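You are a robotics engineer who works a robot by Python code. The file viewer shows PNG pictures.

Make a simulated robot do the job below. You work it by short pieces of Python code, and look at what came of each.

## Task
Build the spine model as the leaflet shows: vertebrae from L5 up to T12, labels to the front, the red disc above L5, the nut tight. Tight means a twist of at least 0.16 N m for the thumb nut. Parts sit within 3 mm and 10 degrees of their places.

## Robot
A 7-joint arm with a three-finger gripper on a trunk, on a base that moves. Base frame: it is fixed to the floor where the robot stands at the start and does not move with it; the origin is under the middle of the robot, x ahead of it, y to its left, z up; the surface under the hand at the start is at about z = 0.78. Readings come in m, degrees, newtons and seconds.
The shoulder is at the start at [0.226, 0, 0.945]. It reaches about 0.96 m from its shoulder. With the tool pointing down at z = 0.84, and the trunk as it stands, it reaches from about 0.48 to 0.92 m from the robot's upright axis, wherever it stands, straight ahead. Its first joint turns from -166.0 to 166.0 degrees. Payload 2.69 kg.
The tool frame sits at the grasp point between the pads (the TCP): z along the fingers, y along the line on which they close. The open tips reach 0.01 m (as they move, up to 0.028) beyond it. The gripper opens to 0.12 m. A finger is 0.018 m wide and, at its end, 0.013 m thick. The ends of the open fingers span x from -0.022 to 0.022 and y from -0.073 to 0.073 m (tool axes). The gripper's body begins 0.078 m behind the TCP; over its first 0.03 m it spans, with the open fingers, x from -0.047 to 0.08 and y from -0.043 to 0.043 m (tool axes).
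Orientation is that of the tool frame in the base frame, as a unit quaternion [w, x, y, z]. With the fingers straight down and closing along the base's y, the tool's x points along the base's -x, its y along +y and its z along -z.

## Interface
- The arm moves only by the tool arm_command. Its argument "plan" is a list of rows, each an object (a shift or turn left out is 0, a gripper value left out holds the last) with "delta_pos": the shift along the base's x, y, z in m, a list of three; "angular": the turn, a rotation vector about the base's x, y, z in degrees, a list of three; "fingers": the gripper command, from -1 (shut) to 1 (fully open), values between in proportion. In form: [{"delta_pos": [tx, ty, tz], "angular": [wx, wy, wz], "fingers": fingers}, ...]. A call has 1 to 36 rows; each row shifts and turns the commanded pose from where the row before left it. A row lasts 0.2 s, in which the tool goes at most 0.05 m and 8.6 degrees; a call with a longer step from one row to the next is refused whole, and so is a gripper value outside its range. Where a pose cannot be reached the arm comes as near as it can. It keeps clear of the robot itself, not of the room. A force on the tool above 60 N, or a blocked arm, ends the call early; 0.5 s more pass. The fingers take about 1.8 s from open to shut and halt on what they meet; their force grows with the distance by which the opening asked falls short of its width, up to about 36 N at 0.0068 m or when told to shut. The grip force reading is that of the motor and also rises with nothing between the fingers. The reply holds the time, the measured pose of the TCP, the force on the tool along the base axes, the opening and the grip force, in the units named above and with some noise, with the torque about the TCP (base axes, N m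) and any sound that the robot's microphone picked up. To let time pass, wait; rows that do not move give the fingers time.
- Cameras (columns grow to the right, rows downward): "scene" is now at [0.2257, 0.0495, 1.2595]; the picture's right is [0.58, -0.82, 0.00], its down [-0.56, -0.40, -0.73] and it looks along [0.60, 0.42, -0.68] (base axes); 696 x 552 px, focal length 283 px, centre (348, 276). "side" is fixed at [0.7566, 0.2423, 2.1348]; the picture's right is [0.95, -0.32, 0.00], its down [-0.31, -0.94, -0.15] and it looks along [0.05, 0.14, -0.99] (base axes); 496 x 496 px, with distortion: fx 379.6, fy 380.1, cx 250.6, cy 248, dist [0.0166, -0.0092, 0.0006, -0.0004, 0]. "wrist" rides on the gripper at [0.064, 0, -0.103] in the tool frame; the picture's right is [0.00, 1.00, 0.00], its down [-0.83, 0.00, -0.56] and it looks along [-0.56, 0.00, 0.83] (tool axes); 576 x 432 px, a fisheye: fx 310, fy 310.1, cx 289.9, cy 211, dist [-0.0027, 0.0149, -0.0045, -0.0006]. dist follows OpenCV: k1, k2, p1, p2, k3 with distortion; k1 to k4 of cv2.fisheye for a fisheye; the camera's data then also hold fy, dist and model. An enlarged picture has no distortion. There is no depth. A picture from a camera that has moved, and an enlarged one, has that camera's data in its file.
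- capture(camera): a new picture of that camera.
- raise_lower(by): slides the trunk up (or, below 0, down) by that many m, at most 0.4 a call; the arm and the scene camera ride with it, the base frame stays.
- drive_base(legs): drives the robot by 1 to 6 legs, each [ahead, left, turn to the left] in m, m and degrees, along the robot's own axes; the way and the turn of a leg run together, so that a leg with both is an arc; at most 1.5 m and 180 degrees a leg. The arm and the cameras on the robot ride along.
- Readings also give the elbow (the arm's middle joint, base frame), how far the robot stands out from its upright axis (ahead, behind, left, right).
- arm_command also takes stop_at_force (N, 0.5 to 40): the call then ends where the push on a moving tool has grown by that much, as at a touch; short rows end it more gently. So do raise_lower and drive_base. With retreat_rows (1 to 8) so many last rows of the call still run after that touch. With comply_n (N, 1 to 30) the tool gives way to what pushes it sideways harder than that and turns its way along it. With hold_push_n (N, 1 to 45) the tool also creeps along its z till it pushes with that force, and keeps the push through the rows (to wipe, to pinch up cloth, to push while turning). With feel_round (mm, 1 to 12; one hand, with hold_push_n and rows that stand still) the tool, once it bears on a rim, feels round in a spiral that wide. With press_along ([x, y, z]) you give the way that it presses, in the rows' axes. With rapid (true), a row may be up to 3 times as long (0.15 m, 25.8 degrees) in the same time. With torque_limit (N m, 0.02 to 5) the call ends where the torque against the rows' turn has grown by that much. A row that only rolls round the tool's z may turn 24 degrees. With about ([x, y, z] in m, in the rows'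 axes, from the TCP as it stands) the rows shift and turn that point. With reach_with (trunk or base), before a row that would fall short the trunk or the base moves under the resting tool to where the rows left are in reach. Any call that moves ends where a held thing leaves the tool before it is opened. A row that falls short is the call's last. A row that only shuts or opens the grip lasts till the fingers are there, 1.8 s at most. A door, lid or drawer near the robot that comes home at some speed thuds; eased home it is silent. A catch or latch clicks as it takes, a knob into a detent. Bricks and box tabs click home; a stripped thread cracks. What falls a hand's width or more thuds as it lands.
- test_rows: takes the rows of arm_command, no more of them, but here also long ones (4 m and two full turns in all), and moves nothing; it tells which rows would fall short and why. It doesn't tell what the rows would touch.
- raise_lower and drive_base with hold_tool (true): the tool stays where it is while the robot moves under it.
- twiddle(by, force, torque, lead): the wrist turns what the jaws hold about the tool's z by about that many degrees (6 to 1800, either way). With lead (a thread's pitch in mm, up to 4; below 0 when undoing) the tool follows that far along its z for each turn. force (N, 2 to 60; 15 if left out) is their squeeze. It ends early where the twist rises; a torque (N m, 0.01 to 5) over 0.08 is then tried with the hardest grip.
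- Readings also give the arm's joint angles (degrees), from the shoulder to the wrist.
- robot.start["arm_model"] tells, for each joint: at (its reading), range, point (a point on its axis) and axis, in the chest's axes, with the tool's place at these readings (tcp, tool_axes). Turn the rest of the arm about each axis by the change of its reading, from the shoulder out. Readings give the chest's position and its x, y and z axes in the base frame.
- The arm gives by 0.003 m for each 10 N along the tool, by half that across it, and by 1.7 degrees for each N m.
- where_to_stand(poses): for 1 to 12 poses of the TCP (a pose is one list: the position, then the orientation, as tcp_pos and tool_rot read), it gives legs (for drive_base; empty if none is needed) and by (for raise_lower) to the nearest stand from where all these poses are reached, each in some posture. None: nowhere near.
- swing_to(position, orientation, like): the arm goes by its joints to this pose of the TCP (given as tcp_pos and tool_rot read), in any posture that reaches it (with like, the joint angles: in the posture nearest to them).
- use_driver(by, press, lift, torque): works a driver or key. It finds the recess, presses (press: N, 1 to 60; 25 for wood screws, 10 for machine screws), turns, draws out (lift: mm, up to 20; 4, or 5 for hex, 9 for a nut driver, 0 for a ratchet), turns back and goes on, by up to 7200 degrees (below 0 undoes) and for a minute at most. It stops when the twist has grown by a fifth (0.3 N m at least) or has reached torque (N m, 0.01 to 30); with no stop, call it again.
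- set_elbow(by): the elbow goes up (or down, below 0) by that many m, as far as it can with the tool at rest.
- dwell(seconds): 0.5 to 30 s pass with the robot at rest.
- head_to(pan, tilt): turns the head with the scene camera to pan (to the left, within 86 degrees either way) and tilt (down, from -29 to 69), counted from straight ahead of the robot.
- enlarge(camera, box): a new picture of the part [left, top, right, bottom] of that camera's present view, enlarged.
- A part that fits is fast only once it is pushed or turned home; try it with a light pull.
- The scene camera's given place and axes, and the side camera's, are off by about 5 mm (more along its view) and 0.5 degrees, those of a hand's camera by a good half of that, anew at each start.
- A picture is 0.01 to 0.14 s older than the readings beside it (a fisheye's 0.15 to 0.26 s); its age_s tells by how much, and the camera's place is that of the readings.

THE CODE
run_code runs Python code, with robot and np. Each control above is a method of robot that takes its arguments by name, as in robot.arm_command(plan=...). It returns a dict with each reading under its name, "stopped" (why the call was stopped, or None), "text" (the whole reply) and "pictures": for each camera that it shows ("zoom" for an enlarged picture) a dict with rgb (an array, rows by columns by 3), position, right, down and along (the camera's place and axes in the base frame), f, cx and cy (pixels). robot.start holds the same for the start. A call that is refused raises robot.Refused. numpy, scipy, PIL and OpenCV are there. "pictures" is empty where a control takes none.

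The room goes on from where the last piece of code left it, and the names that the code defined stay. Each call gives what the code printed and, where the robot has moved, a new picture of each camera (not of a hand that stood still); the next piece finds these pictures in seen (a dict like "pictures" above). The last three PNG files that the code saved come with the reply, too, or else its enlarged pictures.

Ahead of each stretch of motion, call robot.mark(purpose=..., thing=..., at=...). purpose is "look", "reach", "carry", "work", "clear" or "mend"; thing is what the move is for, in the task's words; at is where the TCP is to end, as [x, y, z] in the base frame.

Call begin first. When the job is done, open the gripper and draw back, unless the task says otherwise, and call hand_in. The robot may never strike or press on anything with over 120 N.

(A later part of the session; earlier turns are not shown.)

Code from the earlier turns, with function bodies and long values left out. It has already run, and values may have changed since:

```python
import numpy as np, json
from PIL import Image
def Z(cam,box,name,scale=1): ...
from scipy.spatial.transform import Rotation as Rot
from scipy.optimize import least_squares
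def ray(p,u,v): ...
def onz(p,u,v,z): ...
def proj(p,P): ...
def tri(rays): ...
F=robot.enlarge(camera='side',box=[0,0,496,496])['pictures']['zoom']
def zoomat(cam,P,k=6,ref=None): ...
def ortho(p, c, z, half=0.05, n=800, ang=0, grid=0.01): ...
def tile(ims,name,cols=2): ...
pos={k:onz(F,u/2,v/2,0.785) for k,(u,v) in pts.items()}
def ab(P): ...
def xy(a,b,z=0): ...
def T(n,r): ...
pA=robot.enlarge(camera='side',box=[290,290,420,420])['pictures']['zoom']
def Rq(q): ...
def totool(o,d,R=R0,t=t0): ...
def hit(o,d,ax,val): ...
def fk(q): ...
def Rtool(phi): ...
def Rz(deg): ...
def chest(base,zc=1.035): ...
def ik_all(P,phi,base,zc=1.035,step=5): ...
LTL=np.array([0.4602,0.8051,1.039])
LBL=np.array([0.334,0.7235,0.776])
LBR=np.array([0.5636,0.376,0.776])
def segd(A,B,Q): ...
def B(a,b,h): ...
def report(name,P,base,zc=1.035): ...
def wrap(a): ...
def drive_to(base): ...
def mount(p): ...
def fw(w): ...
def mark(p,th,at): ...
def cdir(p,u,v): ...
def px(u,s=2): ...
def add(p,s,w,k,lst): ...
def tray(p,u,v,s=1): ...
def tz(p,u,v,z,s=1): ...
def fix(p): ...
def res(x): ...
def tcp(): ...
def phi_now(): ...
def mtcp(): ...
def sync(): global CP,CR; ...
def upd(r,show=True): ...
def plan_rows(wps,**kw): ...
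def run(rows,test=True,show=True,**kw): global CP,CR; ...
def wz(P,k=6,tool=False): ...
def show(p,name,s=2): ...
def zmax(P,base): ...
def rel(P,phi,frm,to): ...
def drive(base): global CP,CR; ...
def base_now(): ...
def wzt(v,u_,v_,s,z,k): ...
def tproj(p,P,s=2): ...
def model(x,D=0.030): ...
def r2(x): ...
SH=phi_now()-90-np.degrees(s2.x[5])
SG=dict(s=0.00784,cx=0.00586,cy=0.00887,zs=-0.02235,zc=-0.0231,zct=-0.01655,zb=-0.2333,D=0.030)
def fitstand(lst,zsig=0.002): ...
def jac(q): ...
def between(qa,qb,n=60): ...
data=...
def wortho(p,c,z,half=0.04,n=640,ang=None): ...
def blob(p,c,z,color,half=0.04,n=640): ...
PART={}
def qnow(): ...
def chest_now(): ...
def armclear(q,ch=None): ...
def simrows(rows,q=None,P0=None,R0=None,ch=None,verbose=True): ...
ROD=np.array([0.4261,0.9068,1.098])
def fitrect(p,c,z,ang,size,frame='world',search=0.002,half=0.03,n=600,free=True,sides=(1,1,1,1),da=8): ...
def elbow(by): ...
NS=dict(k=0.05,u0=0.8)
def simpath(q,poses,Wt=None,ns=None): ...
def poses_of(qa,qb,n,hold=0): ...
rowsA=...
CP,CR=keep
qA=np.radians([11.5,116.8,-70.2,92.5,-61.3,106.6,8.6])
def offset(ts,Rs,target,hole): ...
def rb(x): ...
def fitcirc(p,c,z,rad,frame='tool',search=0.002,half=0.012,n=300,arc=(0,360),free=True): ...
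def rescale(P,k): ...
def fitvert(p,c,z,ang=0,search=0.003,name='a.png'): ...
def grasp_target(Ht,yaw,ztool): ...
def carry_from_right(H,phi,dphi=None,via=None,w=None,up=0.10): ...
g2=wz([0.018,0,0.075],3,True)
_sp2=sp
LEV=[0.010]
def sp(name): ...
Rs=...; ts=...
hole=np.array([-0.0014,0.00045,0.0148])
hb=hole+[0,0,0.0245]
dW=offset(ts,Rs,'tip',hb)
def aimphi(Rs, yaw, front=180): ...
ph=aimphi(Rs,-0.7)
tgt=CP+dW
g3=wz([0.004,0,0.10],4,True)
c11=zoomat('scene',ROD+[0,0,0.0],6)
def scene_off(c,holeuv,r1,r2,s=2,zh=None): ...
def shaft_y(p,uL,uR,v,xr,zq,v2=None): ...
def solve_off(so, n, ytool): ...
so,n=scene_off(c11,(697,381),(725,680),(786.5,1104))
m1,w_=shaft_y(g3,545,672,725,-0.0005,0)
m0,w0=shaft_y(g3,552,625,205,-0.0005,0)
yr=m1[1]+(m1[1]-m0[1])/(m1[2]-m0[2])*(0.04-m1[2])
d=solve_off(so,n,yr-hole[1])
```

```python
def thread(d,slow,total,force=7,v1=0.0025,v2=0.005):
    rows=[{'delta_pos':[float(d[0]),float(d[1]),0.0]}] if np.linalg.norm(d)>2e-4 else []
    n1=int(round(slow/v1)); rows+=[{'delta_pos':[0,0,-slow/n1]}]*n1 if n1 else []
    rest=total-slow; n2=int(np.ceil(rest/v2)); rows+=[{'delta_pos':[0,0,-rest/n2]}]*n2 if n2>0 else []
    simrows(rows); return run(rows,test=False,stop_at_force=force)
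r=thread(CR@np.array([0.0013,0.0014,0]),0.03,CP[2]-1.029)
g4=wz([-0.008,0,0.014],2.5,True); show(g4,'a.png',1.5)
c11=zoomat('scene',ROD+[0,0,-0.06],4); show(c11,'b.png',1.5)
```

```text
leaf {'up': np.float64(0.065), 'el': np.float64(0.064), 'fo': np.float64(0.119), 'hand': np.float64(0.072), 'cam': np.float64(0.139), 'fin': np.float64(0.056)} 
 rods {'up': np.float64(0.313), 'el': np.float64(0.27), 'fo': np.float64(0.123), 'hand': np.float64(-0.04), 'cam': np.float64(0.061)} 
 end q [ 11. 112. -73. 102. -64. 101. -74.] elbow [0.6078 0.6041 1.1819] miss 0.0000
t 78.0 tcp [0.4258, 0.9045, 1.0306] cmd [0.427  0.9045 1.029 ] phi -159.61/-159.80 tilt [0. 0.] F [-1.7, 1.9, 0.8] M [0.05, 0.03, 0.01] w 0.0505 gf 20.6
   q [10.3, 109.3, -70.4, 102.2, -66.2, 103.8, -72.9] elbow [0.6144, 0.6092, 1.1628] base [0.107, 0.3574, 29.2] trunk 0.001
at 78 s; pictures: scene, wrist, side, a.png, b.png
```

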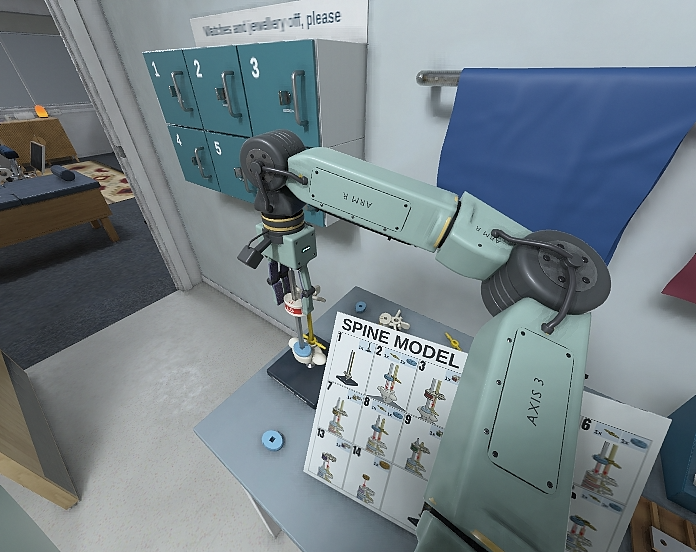

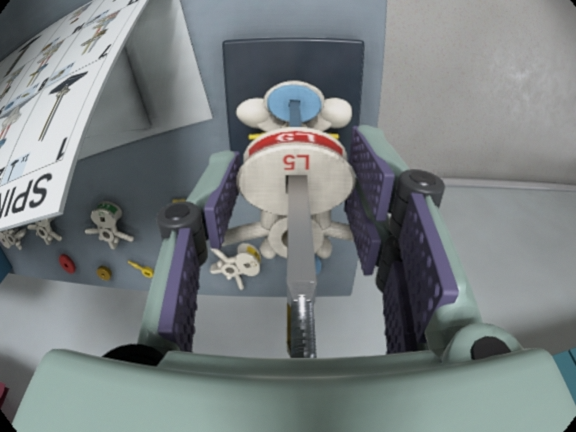

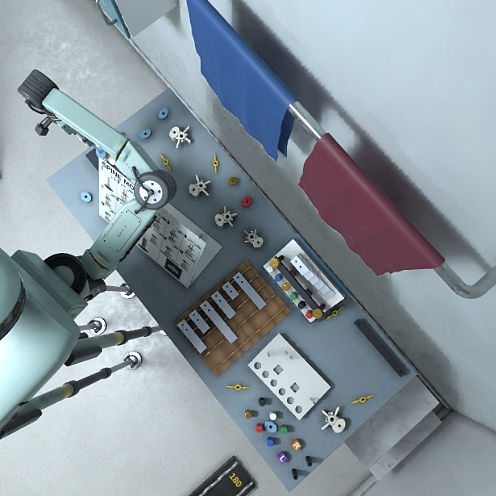

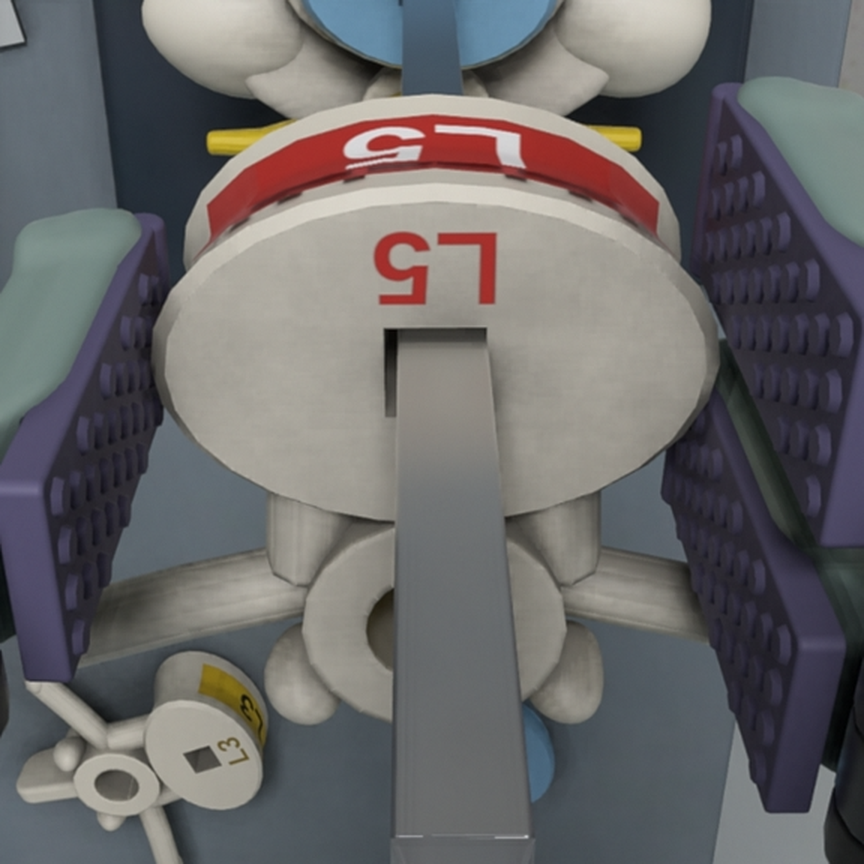

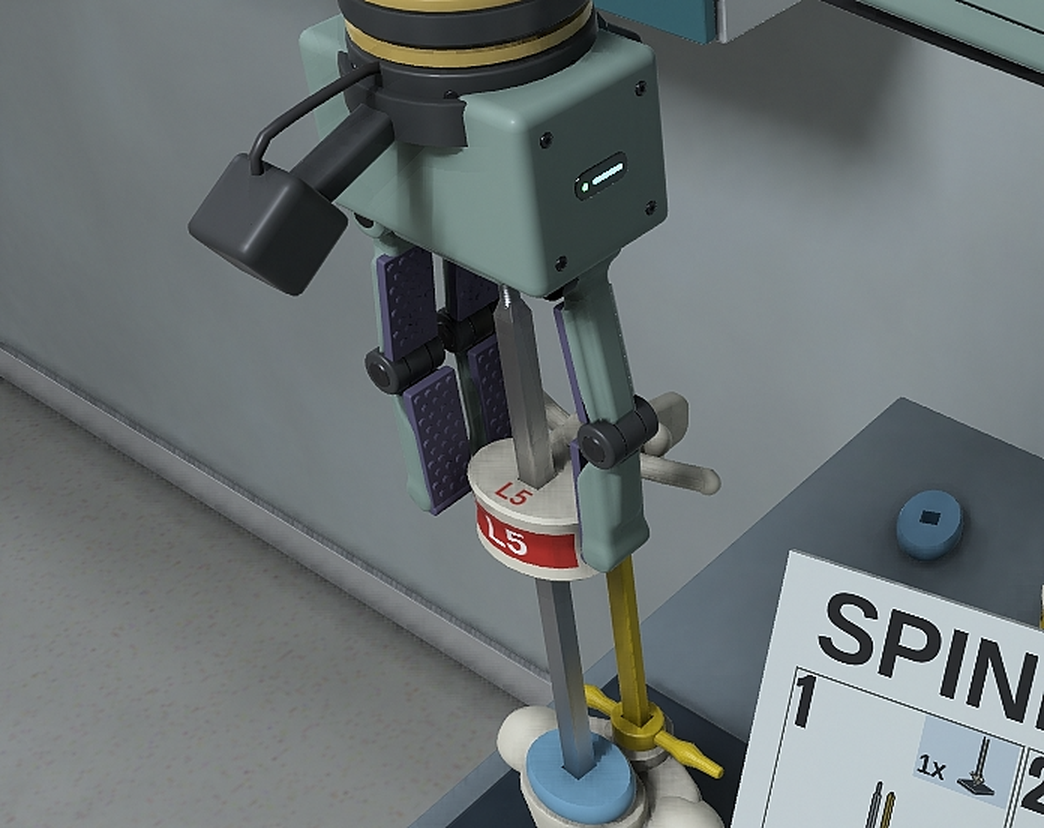

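```python
mark('clear','vertebra L5',CP+[0,0,0.11])
r=run([{'fingers':fw(0.059)},{},{}],test=False)
c11=zoomat('scene',ROD+[0,0,-0.2],6); show(c11,'b.png',1.5)
def postures(P,phi,base,zc=1.035,q2max=109.75):
    """joint angles with the elbow to the right and as high as joint 2 will stay"""
    c,Rc=chest(base,zc); Rt=Rc.T@Rtool(phi); p=Rc.T@(np.array(P)-c)
    o=[x for x in ik_all(P,phi,base,zc,step=2) if x[0]>=0 and x[3]<=q2max]
    if not o: return None
    E=Rc.T@(o[0][1]-c)
    def rr(q):
        a,R,Pj,_=fk(q); return np.r_[a-p,0.3*Rot.from_matrix(Rt@R.T).as_rotvec(),Pj[3]-E]
    h=o[0][5]; q=np.radians([-np.degrees(np.arctan2(E[1],E[0]-0.1)),o[0][3],-90,80,-80,o[0][4],wrap(h-phi)])
    return least_squares(rr,q).x
def clear_at(P,phi,base,q2max=109.75):
    q=postures(P,phi,base,q2max=q2max)
    if q is None: return None
    l,rd,E=armclear(q,chest(base)); return min(l['up'],l['el'],l['fo']),min(rd['up'],rd['el'],rd['fo']),q
LEAF=np.array([LBL+(LBR-LBL)*i+(LTL-LBL)*j for i in np.linspace(0,1,60) for j in np.linspace(0,1,12)])
names=['n1','n2','red','nut','L3','L2','L1','T12','blueB','blueC','blueD']
for bb in [(0.23,0.30,8),(0.27,0.30,8),(0.23,0.45,8),(0.27,0.55,0),(0.23,0.15,8),(0.27,0.15,0),(0.23,0.04,-21.4),(0.27,0.04,0),(0.27,-0.1,0),(0.15,0.30,8)]:
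    out=[]
    for k in names:
        z=0.819 if k[0] in 'LT' else 0.809
        c_=clear_at([*pos[k][:2],z],90,B(*bb)); out.append('%s %s'%(k,'--' if c_ is None else '%.0f/%.0f'%(c_[0]*1000,min(c_[1]*1000,99))))
    print(bb,' '.join(out))
```

```text
t 79.0 tcp [0.4264, 0.9044, 1.0302] cmd [0.427  0.9045 1.029 ] phi -159.61/-159.80 tilt [0. 0.] F [-0.3, -0.6, 0.0] M [-0.01, 0.0, -0.03] w 0.0591 gf 0.0
   q [10.3, 109.3, -70.4, 102.4, -66.1, 103.7, -72.8] elbow [0.6144, 0.6092, 1.1628] base [0.107, 0.3574, 29.2] trunk 0.001
    {'mean force': [-0.38, 0.62, 0.05], 'heard': 'thud'}
(0.23, 0.3, 8) n1 26/99 n2 24/99 red 42/99 nut 42/99 L3 26/99 L2 28/99 L1 5/99 T12 77/99 blueB 22/96 blueC 26/93 blueD 21/99
(0.27, 0.3, 8) n1 24/99 n2 23/99 red 52/99 nut 45/99 L3 35/99 L2 36/99 L1 7/99 T12 82/99 blueB 14/86 blueC 32/95 blueD 29/99
(0.23, 0.45, 8) n1 33/99 n2 41/99 red 28/99 nut 38/99 L3 26/99 L2 15/99 L1 1/99 T12 34/99 blueB 33/99 blueC 25/91 blueD 30/99
(0.27, 0.55, 0) n1 31/99 n2 44/99 red 30/99 nut 36/99 L3 29/99 L2 13/99 L1 1/99 T12 20/99 blueB 32/99 blueC 27/92 blueD 35/99
(0.23, 0.15, 8) n1 21/99 n2 21/99 red 80/99 nut 52/99 L3 12/99 L2 45/99 L1 21/99 T12 106/99 blueB 29/99 blueC 15/85 blueD --
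(0.27, 0.15, 0) n1 30/99 n2 32/99 red 104/99 nut 78/99 L3 17/99 L2 60/99 L1 34/99 T12 113/99 blueB 24/99 blueC 15/89 blueD --
(0.23, 0.04, -21.4) n1 -- n2 -- red 97/99 nut 31/99 L3 -- L2 40/99 L1 38/99 T12 118/99 blueB 89/99 blueC -- blueD --
(0.27, 0.04, 0) n1 18/99 n2 22/99 red 121/99 nut 86/99 L3 -- L2 66/99 L1 45/99 T12 118/99 blueB 44/99 blueC -- blueD --
(0.27, -0.1, 0) n1 -- n2 -- red 125/99 nut 52/99 L3 -- L2 49/99 L1 50/99 T12 118/99 blueB -- blueC -- blueD --
(0.15, 0.3, 8) n1 35/99 n2 38/99 red 31/99 nut 39/99 L3 25/99 L2 18/99 L1 2/99 T12 63/99 blueB 46/99 blueC 30/80 blueD --
at 79 s; pictures: scene, wrist, side, b.png
```

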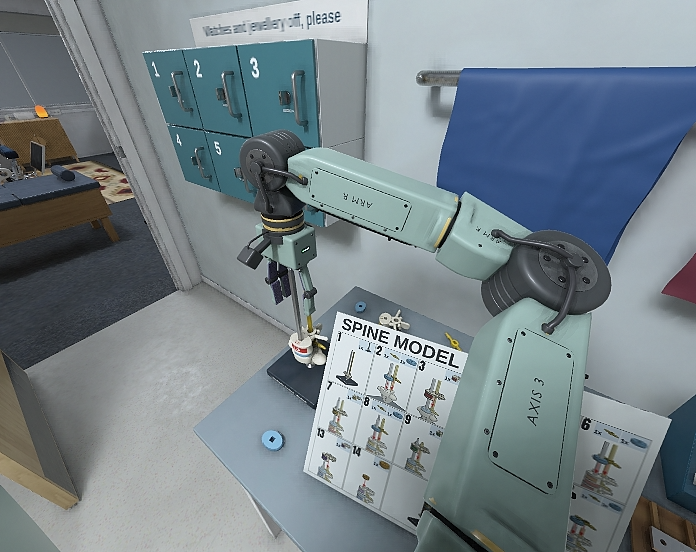

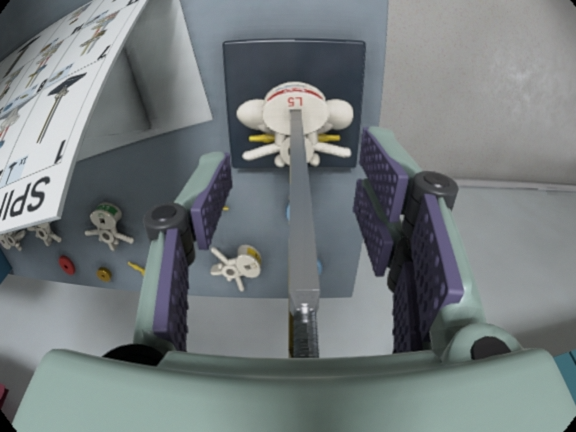

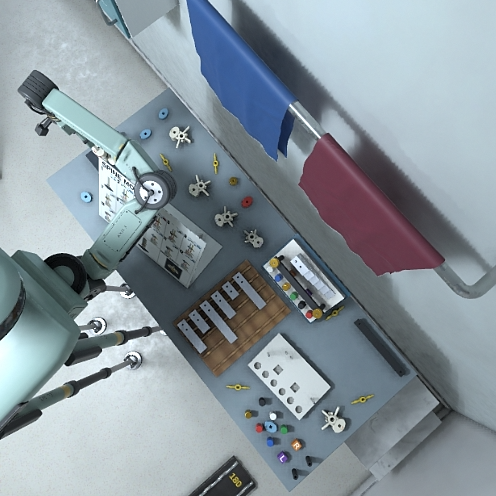

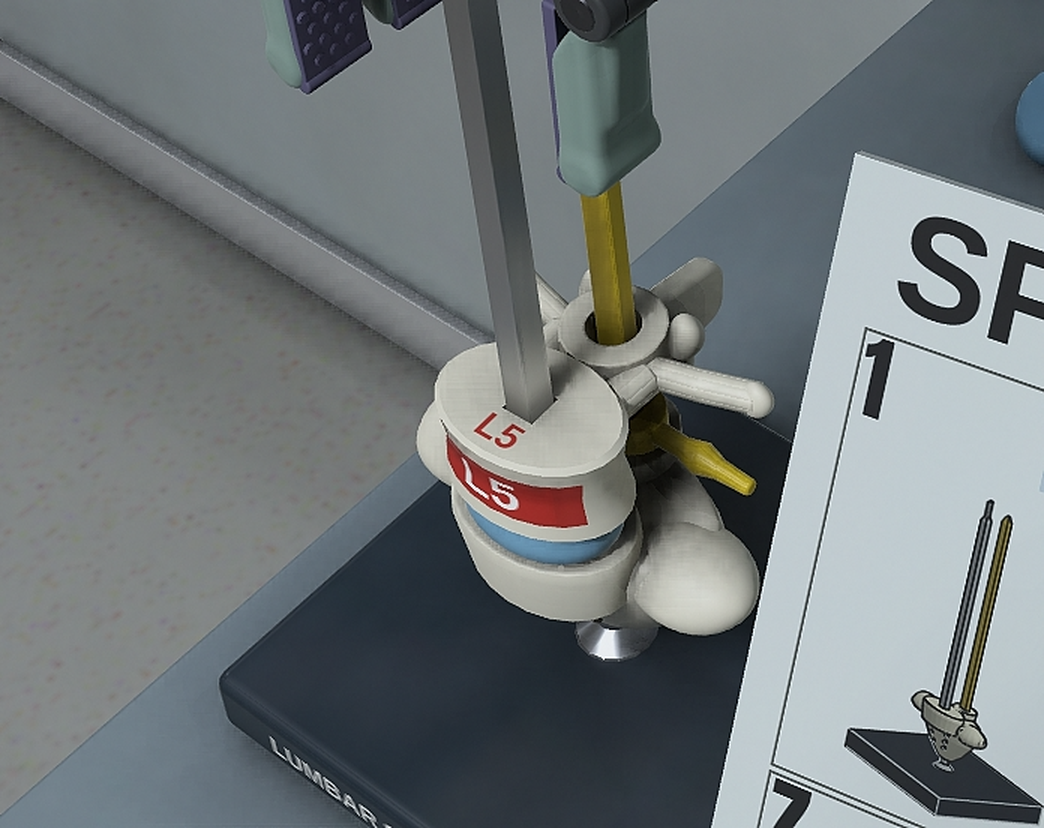

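```python
pB=robot.enlarge(camera='side',box=[145,125,285,265])['pictures']['zoom']; pC=robot.enlarge(camera='side',box=[215,355,355,495])['pictures']['zoom']
def hd(v): return float(np.degrees(np.arctan2(v[1],v[0])))
def sidepose(p,c,e1,e2,z,z2,corr):
    P=onz(p,px(c[0]),px(c[1]),z)+np.r_[corr,0]; return P,hd(onz(p,px(e1[0]),px(e1[1]),z2)-onz(p,px(e2[0]),px(e2[1]),z2))
cl=[-0.005,0.001]; cr=[-0.007,0.005]
PART['n1']=sidepose(pB,(146,260),(110,202),(184,324),0.789,0.785,cl)
PART['n2']=sidepose(pB,(499,270),(496,201),(504,344),0.789,0.785,cl)
PART['L3']=sidepose(pB,(208,51),(208,51),(259,76),0.804,0.804,cl)
PART['L2']=sidepose(pB,(345,457),(345,457),(397,427),0.804,0.804,cl)
PART['L1']=sidepose(pB,(526,670),(526,670),(582,648),0.804,0.804,cl)
PART['T12']=sidepose(pB,(801,830),(801,830),(756,790),0.804,0.804,cl)
PART['red']=sidepose(pB,(722,542),(733,542),(721,530),0.79,0.79,cl)
PART['nut']=sidepose(pB,(625,394),(1,0),(0,0),0.795,0.795,cl)
PART['n5']=sidepose(pA,(555,833),(637,802),(468,863),0.789,0.785,cr)
PART['n3']=sidepose(pA,(345,176),(413,126),(274,227),0.789,0.785,cr)
PART['n6']=sidepose(pC,(162,232),(246,235),(80,226),0.789,0.785,cr)
PART['L4']=sidepose(pC,(881,502),(881,502),(828,457),0.804,0.804,cr)
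for k,v in PART.items(): print(k,v[0],round(v[1],1))
def quat(R): q=Rot.from_matrix(R).as_quat(); return [float(q[3]),float(q[0]),float(q[1]),float(q[2])]
def simswing(qa,qb,ch=None):
    ch=ch or chest_now(); qs=[qa+(qb-qa)*t for t in np.linspace(0,1,21)]; cl=[armclear(q,ch) for q in qs]
    T_=np.array([ch[0]+ch[1]@fk(q)[0] for q in qs]); Wr=np.array([ch[0]+ch[1]@fk(q)[2][5] for q in qs])
    print(' swing leaf',{k:round(float(min(x[0][k] for x in cl)),3) for k in cl[0][0]},'\n  rods',{k:round(float(min(x[1][k] for x in cl)),3) for k in cl[0][0]},'\n  path',np.array([ab(t) for t in T_[::5]]).round(3).tolist(),'max wrist a %.3f'%max(ab(w)[0] for w in Wr),'tilt %.1f'%max(np.degrees(np.arccos(-(ch[1]@fk(q)[1])[2,2])) for q in qs))
P,an=PART['n1']; ph=an
rows=plan_rows([[CP[0],CP[1],1.145],[P[0],P[1],1.13]],phi=ph,turn=(0.35,1),w=0.036,wwin=(0.5,1),round_=0.02)
qs=simrows(rows); qb=postures([P[0],P[1],0.858],ph,base_now(),q2max=121); print(np.degrees(qb)); simswing(qs[-1],qb)
```

```text
blueA [0.2749 0.8927 0.789 ] 9.9
blueB [0.3032 0.8071 0.789 ] 27.1
blueC [0.5785 0.9707 0.789 ] 18.3
blueD [0.6653 1.0267 0.789 ] 43.0
n1 [0.6193 0.8417 0.789 ] 103.0
n2 [0.7928 0.778  0.789 ] 75.4
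L3 [0.6842 0.9346 0.804 ] 134.5
L2 [0.6872 0.7016 0.804 ] -167.3
L1 [0.7411 0.5662 0.804 ] -176.5
T12 [0.8467 0.4445 0.804 ] -60.5
red [0.8571 0.6018 0.79  ] -64.3
nut [0.834  0.6911 0.795 ] -18.5
n5 [ 1.0096 -0.1689  0.789 ] 0.3
n3 [1.0211 0.1292 0.789 ] 16.5
n6 [0.6218 0.0012 0.789 ] -21.4
L4 [ 0.9039 -0.2171  0.804 ] -58.0
 leaf {'up': np.float64(0.052), 'el': np.float64(0.052), 'fo': np.float64(0.108), 'hand': np.float64(0.071), 'cam': np.float64(0.139), 'fin': np.float64(0.055)} 
 rods {'up': np.float64(0.32), 'el': np.float64(0.275), 'fo': np.float64(0.122), 'hand': np.float64(-0.04), 'cam': np.float64(0.063)} 
 end q [ 29. 121. -71.  83. -60. 109. -10.] elbow [0.6094 0.5059 1.2285] miss 0.0000
[  30.2102  120.215  -105.5012  105.8895  -63.1865   68.9068   -7.3261]
code61:24: RuntimeWarning: invalid value encountered in arccos
  print(' swing leaf',{k:round(float(min(x[0][k] for x in cl)),3) for k in cl[0][0]},'\n  rods',{k:round(float(min(x[1][k] for x in cl)),3) for k in cl[0][0]},'\n  path',np.array([ab(t) for t in T_[::5]]).round(3).tolist(),'max wrist a %.3f'%max(ab(w)[0] for w in Wr),'tilt %.1f'%max(np.degrees(np.arccos(-(ch[1]@fk(q)[1])[2,2])) for q in qs))
 swing leaf {'up': 0.123, 'el': 0.093, 'fo': 0.095, 'hand': 0.097, 'cam': 0.163, 'fin': 0.113} 
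  rods {'up': 0.382, 'el': 0.38, 'fo': 0.136, 'hand': 0.121, 'cam': 0.124, 'fin': 0.127} 
  path [[0.882, 0.558, 1.131], [0.894, 0.573, 1.065], [0.9, 0.577, 0.996], [0.897, 0.572, 0.926], [0.884, 0.558, 0.858]] max wrist a 0.892 tilt 2.0
at 79 s; pictures: 178_zoom.png, 179_zoom.png
```

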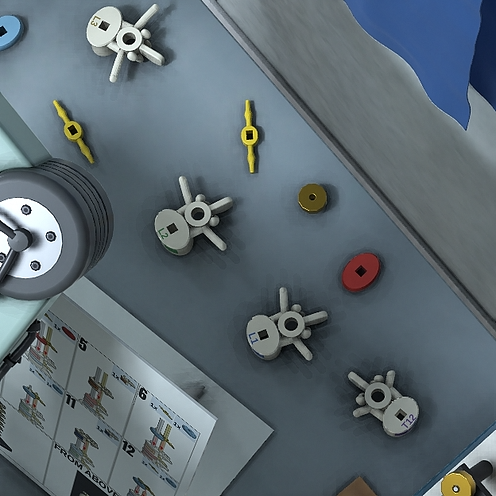

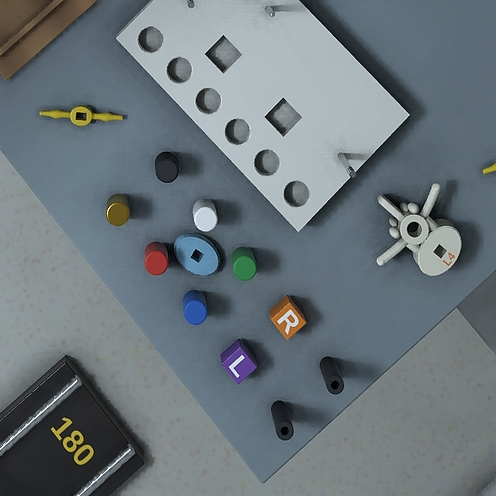

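```python
def swing(P,phi,q2max=121):
    global CP,CR
    qb=postures(P,phi,base_now(),q2max=q2max); simswing(qnow(),qb)
    r=robot.swing_to(position=[float(x) for x in P],orientation=quat(Rtool(phi)),like=[float(x) for x in np.degrees(qb)])
    upd(r,False)
    if r['stopped']: sync()
    else: CP=np.array(P,float); CR=Rtool(phi)
    return upd(r)
def simswing(qa,qb,ch=None):
    ch=ch or chest_now(); qs=[qa+(qb-qa)*t for t in np.linspace(0,1,21)]; cl=[armclear(q,ch) for q in qs]
    Wr=np.array([ch[0]+ch[1]@fk(q)[2][5] for q in qs]); Tp=np.array([ch[0]+ch[1]@fk(q)[0] for q in qs])
    a=min(min(x[0].values()) for x in cl); b=min(min(x[1].values()) for x in cl); am=max(ab(w)[0] for w in np.r_[Wr,Tp])
    print(' swing: leaf %.3f rods %.3f max a %.3f'%(a,b,am),np.degrees(qb).round(0)); 
    assert a>0.015 and b>0.015 and am<1.065
def simrows(rows,q=None,P0=None,R0=None,ch=None,verbose=True):
    c,Rc=ch or chest_now(); q=qnow() if q is None else q
    p,R,_,_=fk(q); poses=[]
    for row in rows+[{}]:
        dp=Rc.T@np.array(row.get('delta_pos',[0,0,0])); dr=Rc.T@np.radians(row.get('angular',[0,0,0]))
        for k in range(2): p=p+dp/2; R=Rot.from_rotvec(dr/2).as_matrix()@R; poses.append((p,R))
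    qs=simpath(q,poses); cl=[armclear(x,(c,Rc)) for x in qs]
    if verbose:
        print(' sim n=%d leaf'%len(rows),{k:round(float(min(x[0][k] for x in cl)),3) for k in cl[0][0]},'rods',{k:round(float(min(x[1][k] for x in cl)),3) for k in ('el','fo','cam')},'q',np.degrees(qs[-1]).round(0),'miss %.4f'%max(np.linalg.norm(fk(x)[0]-ps[0]) for x,ps in zip(qs,poses)))
    return qs
def fitnerve(p,c,z,ang,search=0.004,name='a.png',da=4):
    P,an,sc,im=fitrect(p,c,z,ang,(0.0102,0.0072),'tool',search=search,half=0.045,n=900,da=da); im.save(name)
    print('nerve hole',P*1000,'yaw %.2f scale %.4f'%(an,sc)); return P,an,sc
def intool(P): return CR.T@(np.array(P)-CP)
mark('reach','nerve',[P[0],P[1],0.809])
run(rows); r=swing([P[0],P[1],0.858],ph)
p=wz(P,2.5); Hn,yn,sc=fitnerve(p,intool(P),CP[2]-0.789,0,search=0.005)
```

```text
t 84.3 tcp [0.6194, 0.8429, 1.1317] cmd [0.6193 0.8417 1.13  ] phi 103.23/103.04 tilt [-0.25  0.05] F [0.5, 0.3, 0.4] M [-0.01, 0.05, -0.03] w 0.0356 gf 0.2
   q [28.7, 122.2, -73.3, 81.8, -58.5, 108.4, -10.7] elbow [0.6046, 0.5059, 1.2382] base [0.107, 0.3574, 29.2] trunk 0.001
 swing: leaf 0.093 rods 0.123 max a 0.902 [  30.  120. -105.  106.  -63.   69.   -7.]
t 85.9 tcp [0.6183, 0.8417, 0.8575] cmd [0.6193 0.8417 0.858 ] phi 103.07/103.04 tilt [ 0.25 -0.05] F [-0.1, -0.2, -0.4] M [0.02, 0.02, -0.04] w 0.0356 gf 0.1
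   q [31.4, 114.8, -100.9, 106.0, -68.4, 73.8, -4.8] elbow [0.6365, 0.4885, 1.1831] base [0.107, 0.3574, 29.2] trunk 0.001
nerve hole [ 0.5083  0.4499 69.    ] yaw -0.00 scale 0.9722
at 86 s; pictures: scene, wrist, side, a.png
```

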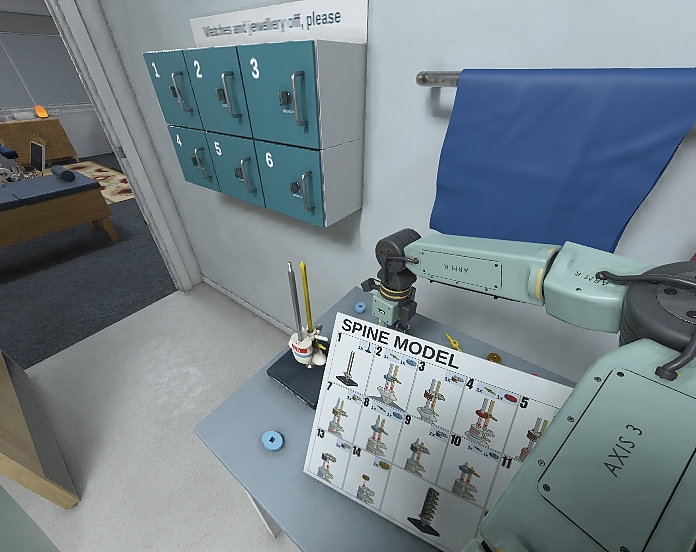

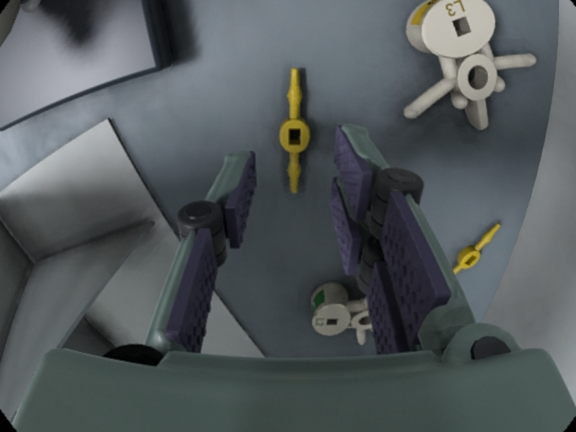

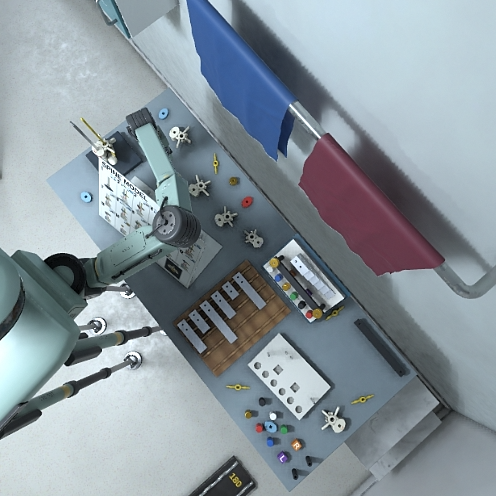

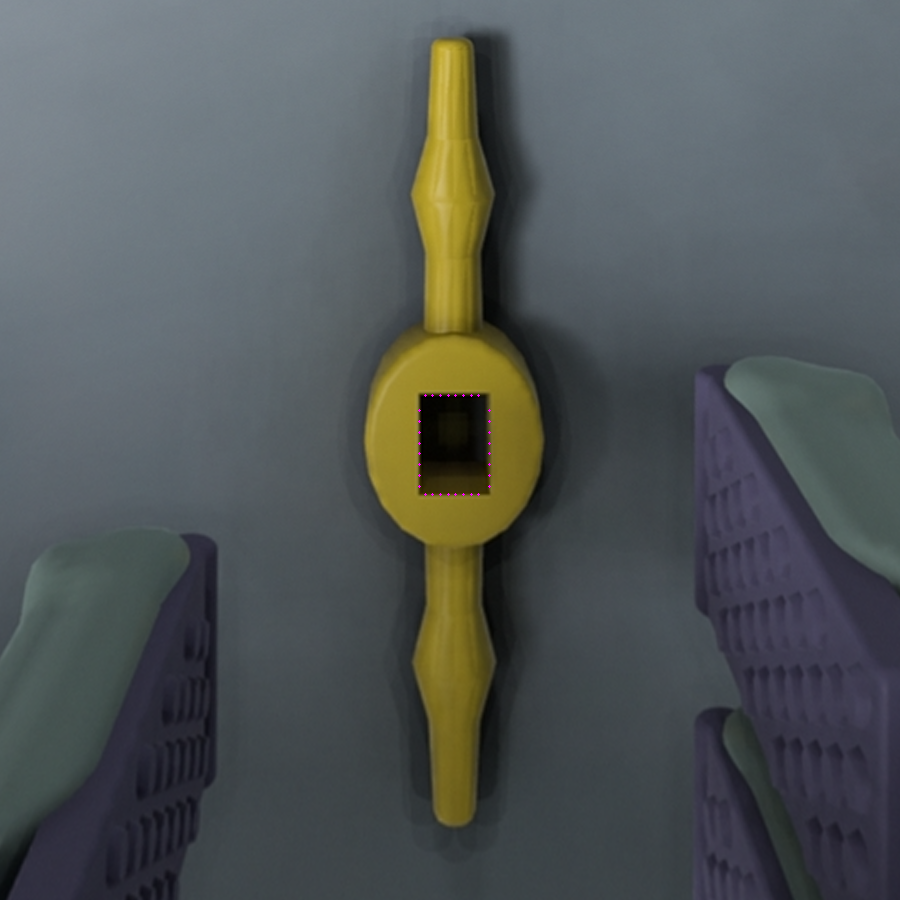

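```python
def pick(Ht,yaw,ztool,wclose,minclear=0.012):
    G,ph=grasp_target(Ht,yaw,ztool)
    rows=plan_rows([[G[0],G[1],G[2]+0.025],G],phi=ph,vmax=0.018,round_=0.02)+[{},{'fingers':fw(wclose)}]
    qs=simrows(rows+[{}]*3); m=min(min(armclear(q)[0].values()) for q in qs); assert m>minclear,m
    return run(rows)
pick(Hn,-0.15,0.0205,0.0135)
p=wz([0,0,0.022],2,True); Hn,yn,sc=fitnerve(p,[-0.001,0],0.0205,0,search=0.002,da=4)
```

```text
sim n=9 leaf {'up': 0.064, 'el': 0.028, 'fo': 0.057, 'hand': 0.096, 'cam': 0.165, 'fin': 0.135} rods {'el': 0.386, 'fo': 0.135, 'cam': 0.123} q [  30.  109. -104.  106.  -75.   72.   -3.] miss 0.0000
t 88.3 tcp [0.6196, 0.8431, 0.8097] cmd [0.6194 0.8432 0.8095] phi 103.07/103.19 tilt [ 0.18 -0.14] F [0.2, -0.1, 0.2] M [0.0, 0.0, -0.02] w 0.0176 gf 16.3
   q [31.4, 105.3, -100.5, 106.5, -78.1, 76.1, -1.5] elbow [0.6526, 0.4915, 1.1231] base [0.107, 0.3574, 29.2] trunk 0.001
    {'mean force': [0.23, 0.09, 0.33]}
nerve hole [ 0.2008  0.14   20.5   ] yaw -0.28 scale 0.9699
at 88 s; pictures: scene, wrist, side, a.png
```

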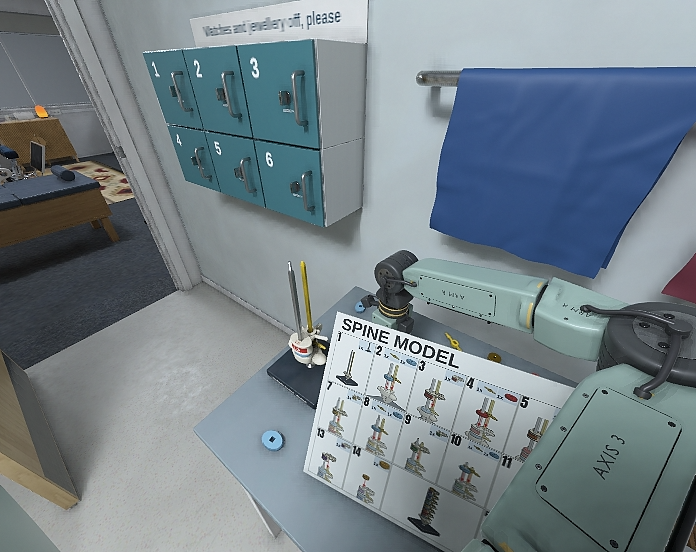

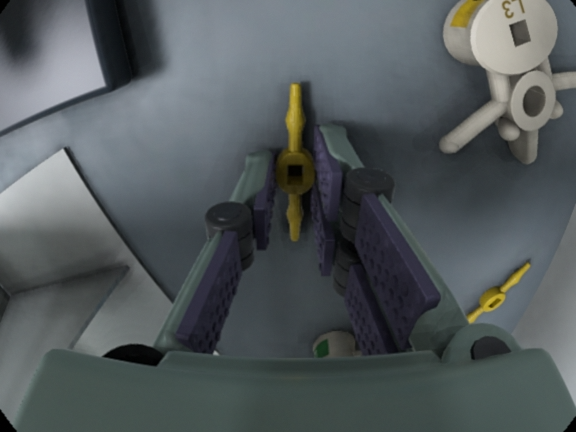

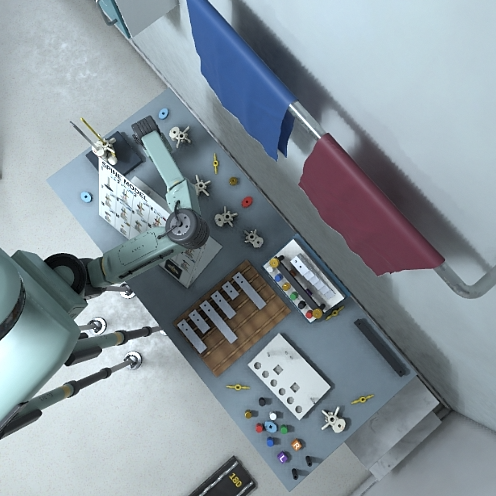

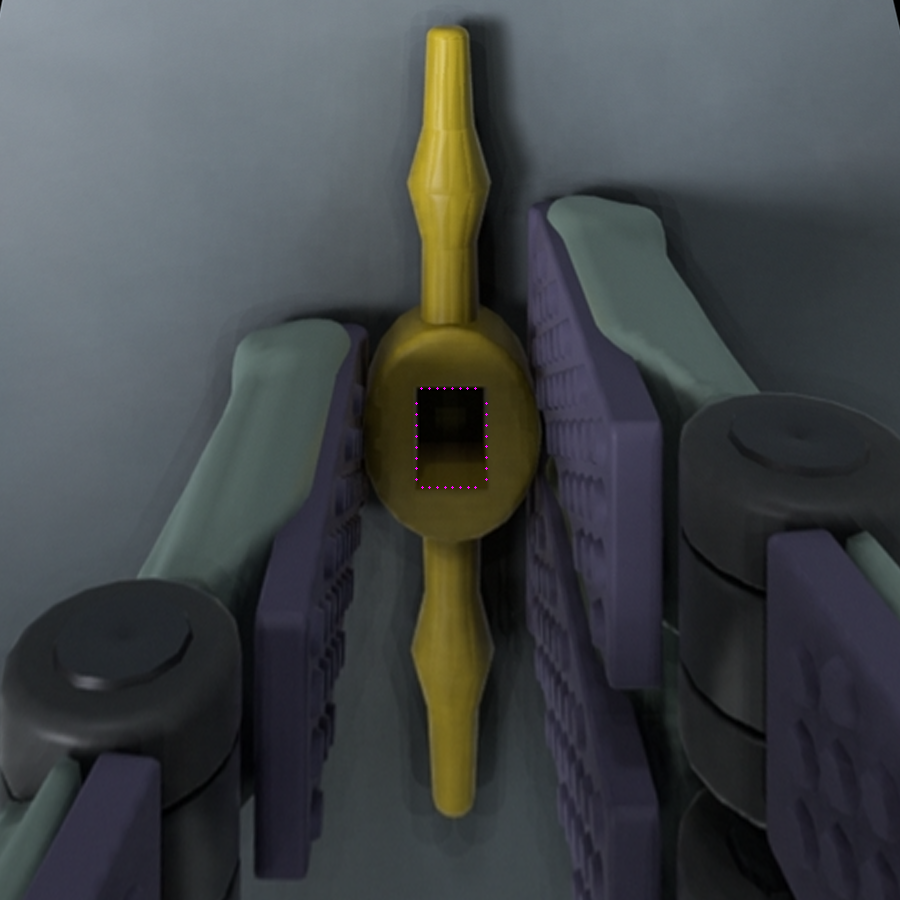

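```python
D2=[(data[0],34,3),(data[1],8,3),(data[3],10,3),(data[4],24,3),(([-5.8,123.1,-101.1,119.3,-63.7,66.1,135.4],[-5.5,110.8,-100.7,120.5,-76.1,70.9,140.5]),12,11),
 (([31.4,114.8,-100.9,106.0,-68.4,73.8,-4.8],[31.4,105.3,-100.5,106.5,-78.1,76.1,-1.5]),12,12),(([6.8,118.1,-64.5,87.8,-60.0,113.5,-77.2],[10.3,109.3,-70.4,102.2,-66.2,103.8,-72.9]),60,3),
 (([6.9,118.0,-63.3,88.0,-60.1,114.6,102.7],[51.9,96.8,-87.8,79.8,-83.5,93.5,43.1]),40,3)]
chM=(np.array([0.2157,0.4269,1.035]),Rz(29.24))
for u0 in(0.7,0.75,0.8):
  for k in(0.15,0.2,0.25,0.35):
    NS.update(k=k,u0=u0); out=[]
    for (a,b),n,h in D2: out.append(np.degrees(simpath(np.radians(a),poses_of(np.radians(a),np.radians(b),n,h))[-1][1])-b[1])
    out.append(np.degrees(simrows(rowsA,q=qA,ch=chM,verbose=False)[-1][1])-107.1)
    print(u0,k,np.round(out,1))
Fn=robot.enlarge(camera='side',box=[0,0,496,496])['pictures']['zoom']
tile([Image.fromarray(x['rgb'][140:300,80:240]).resize((640,640),Image.LANCZOS) for x in (F,Fn)],'a.png')
```

```text
0.7 0.15 [ 0.2  0.5  1.4 -0.5 -1.8 -1.8  2.3  0.1  2.1]
0.7 0.2 [ 0.2  0.6  1.1 -0.5 -4.4 -3.5  2.4  1.3 -0.5]
0.7 0.25 [ 0.3  0.7  0.8 -0.6 -6.5 -4.9  2.5  2.1 -2. ]
0.7 0.35 [ 0.4  1.   0.3 -0.6 -9.5 -6.5  2.5  3.1 -3.6]
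0.75 0.15 [ 0.3  0.2  1.6 -0.4 -0.1  0.5  2.5 -0.5  3.5]
0.75 0.2 [ 0.3  0.2  1.2 -0.4 -2.2 -0.7  2.6  1.   1. ]
0.75 0.25 [ 0.3  0.3  0.9 -0.4 -3.8 -1.7  2.6  1.9 -0.8]
0.75 0.35 [ 0.4  0.4  0.5 -0.5 -6.2 -3.1  2.6  3.1 -3.1]
0.8 0.15 [ 0.1 -0.   1.7 -0.3  1.5  2.8  2.6 -2.1  5.3]
0.8 0.2 [ 0.1 -0.   1.3 -0.3 -0.1  2.1  2.7 -0.8  3.2]
0.8 0.25 [ 0.  -0.   1.1 -0.3 -1.4  1.5  2.7  0.2  1.7]
0.8 0.35 [-0.  -0.   0.7 -0.3 -3.2  0.7  2.8  1.3 -0.4]
at 88 s; pictures: a.png
```

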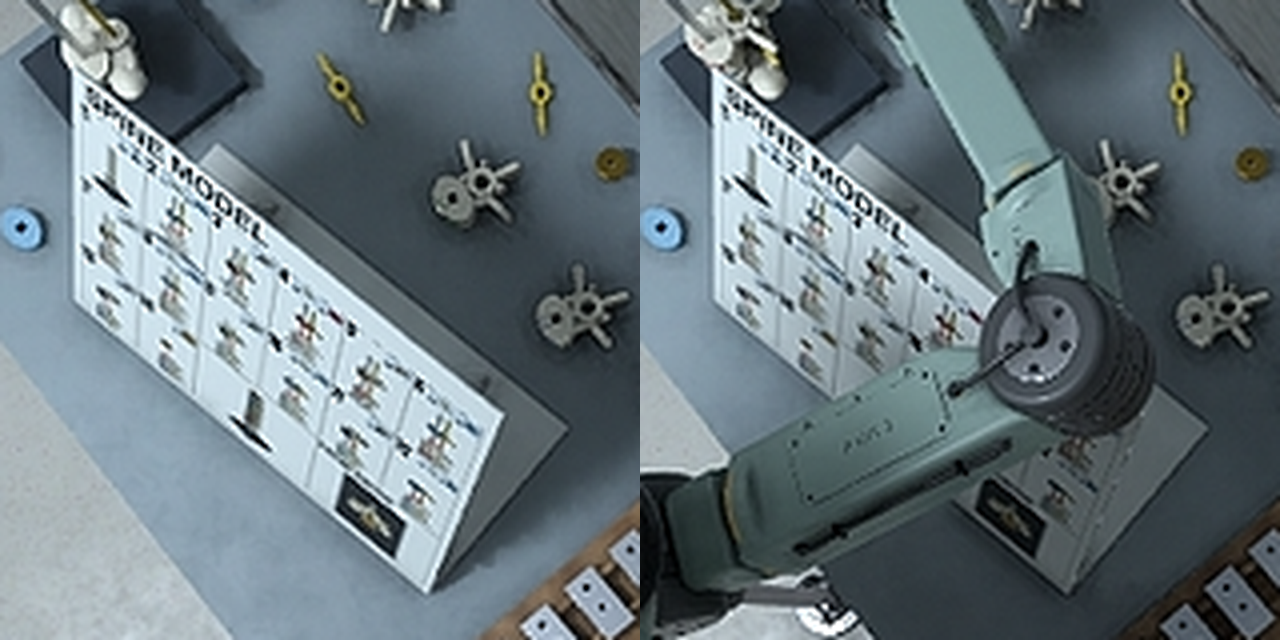

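```python
NS.update(k=0.2,u0=0.75)
CORD=ROD+Rz(SH)@sp('ctip')
HN=np.array([0.0002,0.00014,0.0205]); yn=-0.45
def nerve_hover(Hn,yn):
    ph=SH+90+yn; H=CORD-Rtool(ph)@Hn; H[2]=1.137; return H,ph
H,ph=nerve_hover(HN,yn)
mark('carry','nerve',[H[0],H[1],1.092])
rows=plan_rows([[CP[0],CP[1],1.145],H+[0.02,-0.01,0.008],H],phi=ph,turn=(0.3,0.9),round_=[0.10,0.02]); simrows(rows)
run(rows)
b2=wz([0.008,-0.018,0.08],3,True); show(b2,'a.png')
```

```text
sim n=16 leaf {'up': 0.043, 'el': 0.007, 'fo': 0.045, 'hand': 0.097, 'cam': 0.153, 'fin': 0.075} rods {'el': 0.288, 'fo': 0.136, 'cam': 0.123} q [ 10. 123. -71.  85. -57. 109.   5.] miss 0.0000
t 92.0 tcp [0.4556, 0.9176, 1.135] cmd [0.4545 0.9175 1.137 ] phi 110.46/110.51 tilt [-0.03  0.16] F [-0.4, -0.3, 0.5] M [0.0, -0.01, -0.02] w 0.0175 gf 16.2
   q [8.5, 120.2, -69.2, 84.9, -59.6, 110.3, 6.5] elbow [0.5791, 0.6074, 1.2315] base [0.107, 0.3574, 29.2] trunk 0.001
at 92 s; pictures: scene, wrist, side, a.png
```

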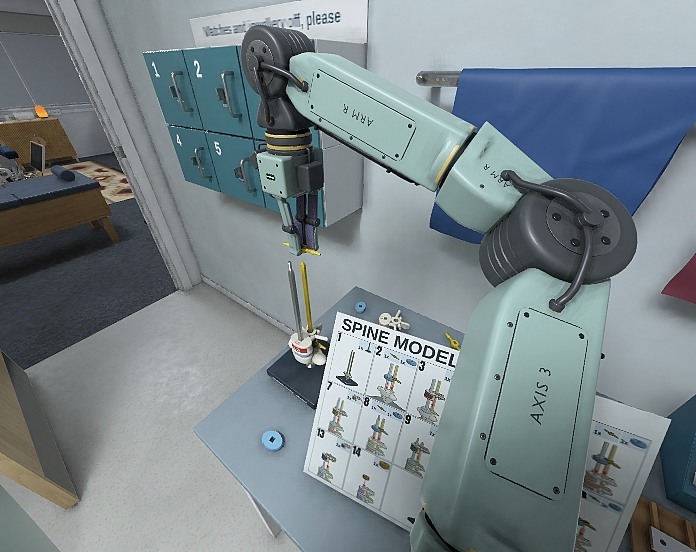

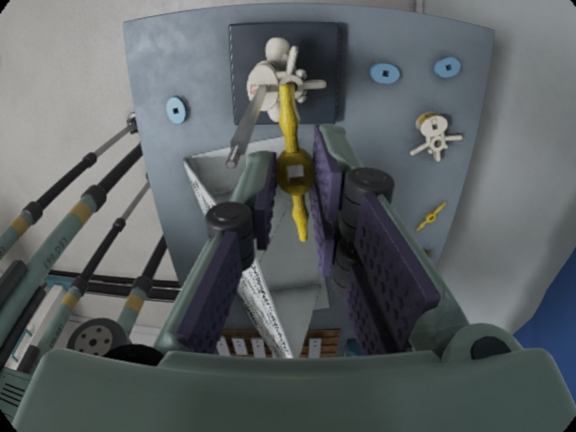

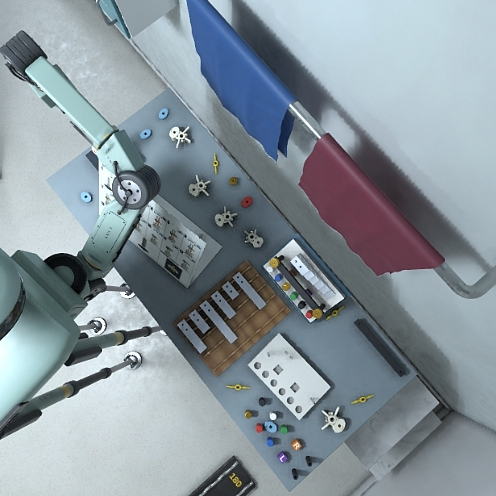

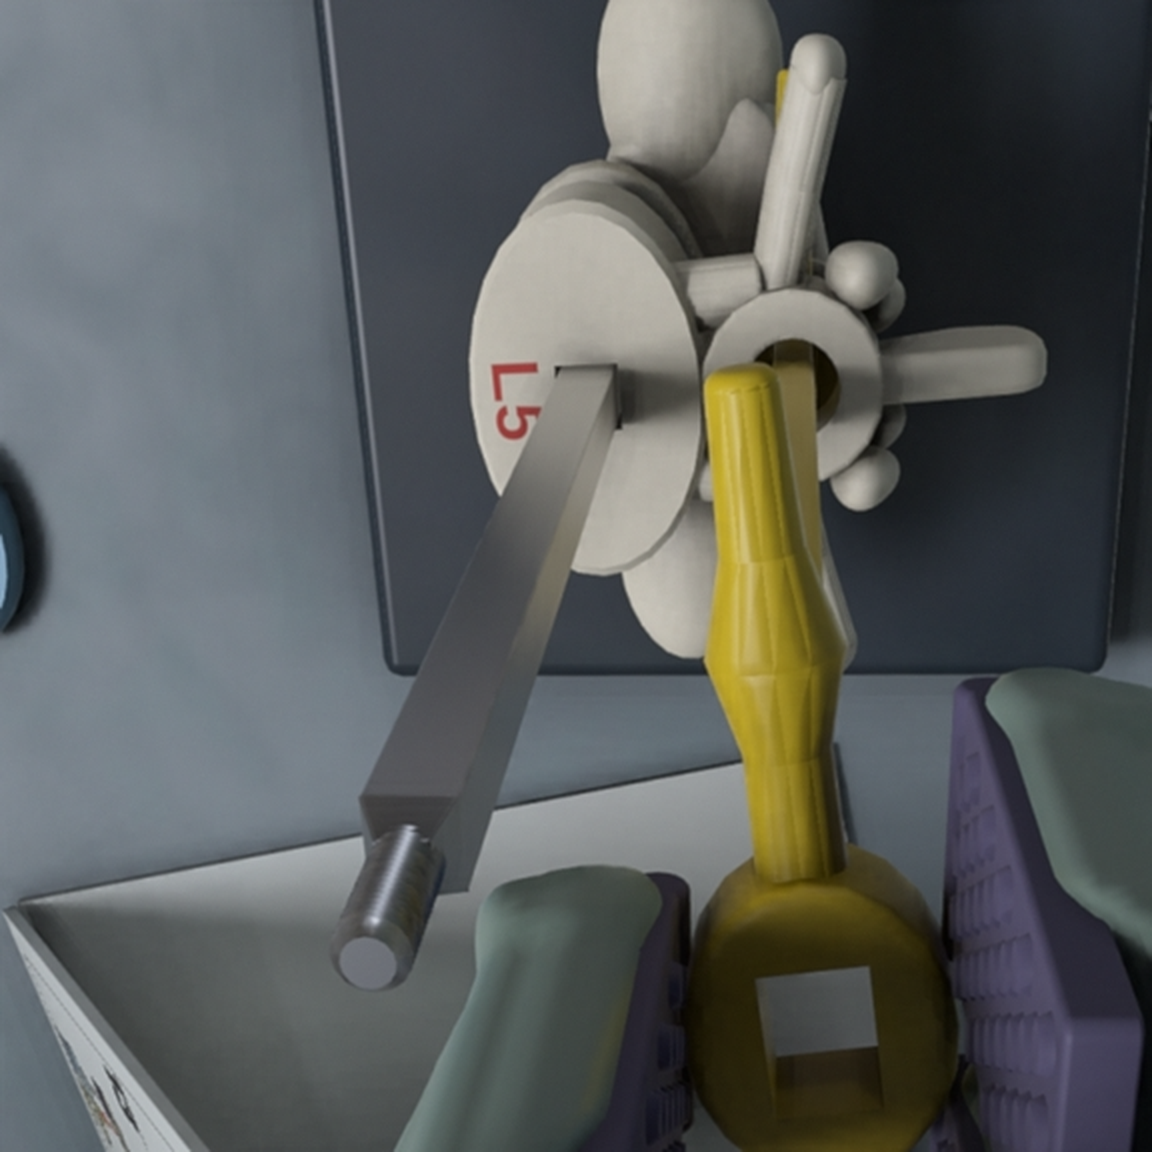

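```python
p=wz([0,0,0.022],2,True); Hn,yn,sc=fitnerve(p,[0.0,0],0.0205,-5,search=0.002,da=4)
LEV[0]=0.0345
ts,Rs=fitstand([(b2,'rsFL',360,796),(b2,'rsBL',457,797),(b2,'rsBR',468,890),(b2,'tip',368,962),(b2,'rtFL',562,367),(b2,'rtBL',612,367),(b2,'rtBR',615,424)],zsig=0.001)
print((ts+Rs@sp('ctip'))*1000)
c11=zoomat('scene',ROD+[0.02,0,0.0],6); show(c11,'b.png',2)
```

```text
nerve hole [-0.1856  0.2257 20.5   ] yaw -7.48 scale 1.0218
stand in tool [ -3.0454 -32.3225  38.8754] expected [ -0.0393 -30.3258  39.    ] rot deg [-0.001  -0.2319  0.0131] res 0.62 sd [0.3733 0.1773 0.8442]
[-2.8811 -1.8564 55.68  ]
at 92 s; pictures: a.png, b.png
```

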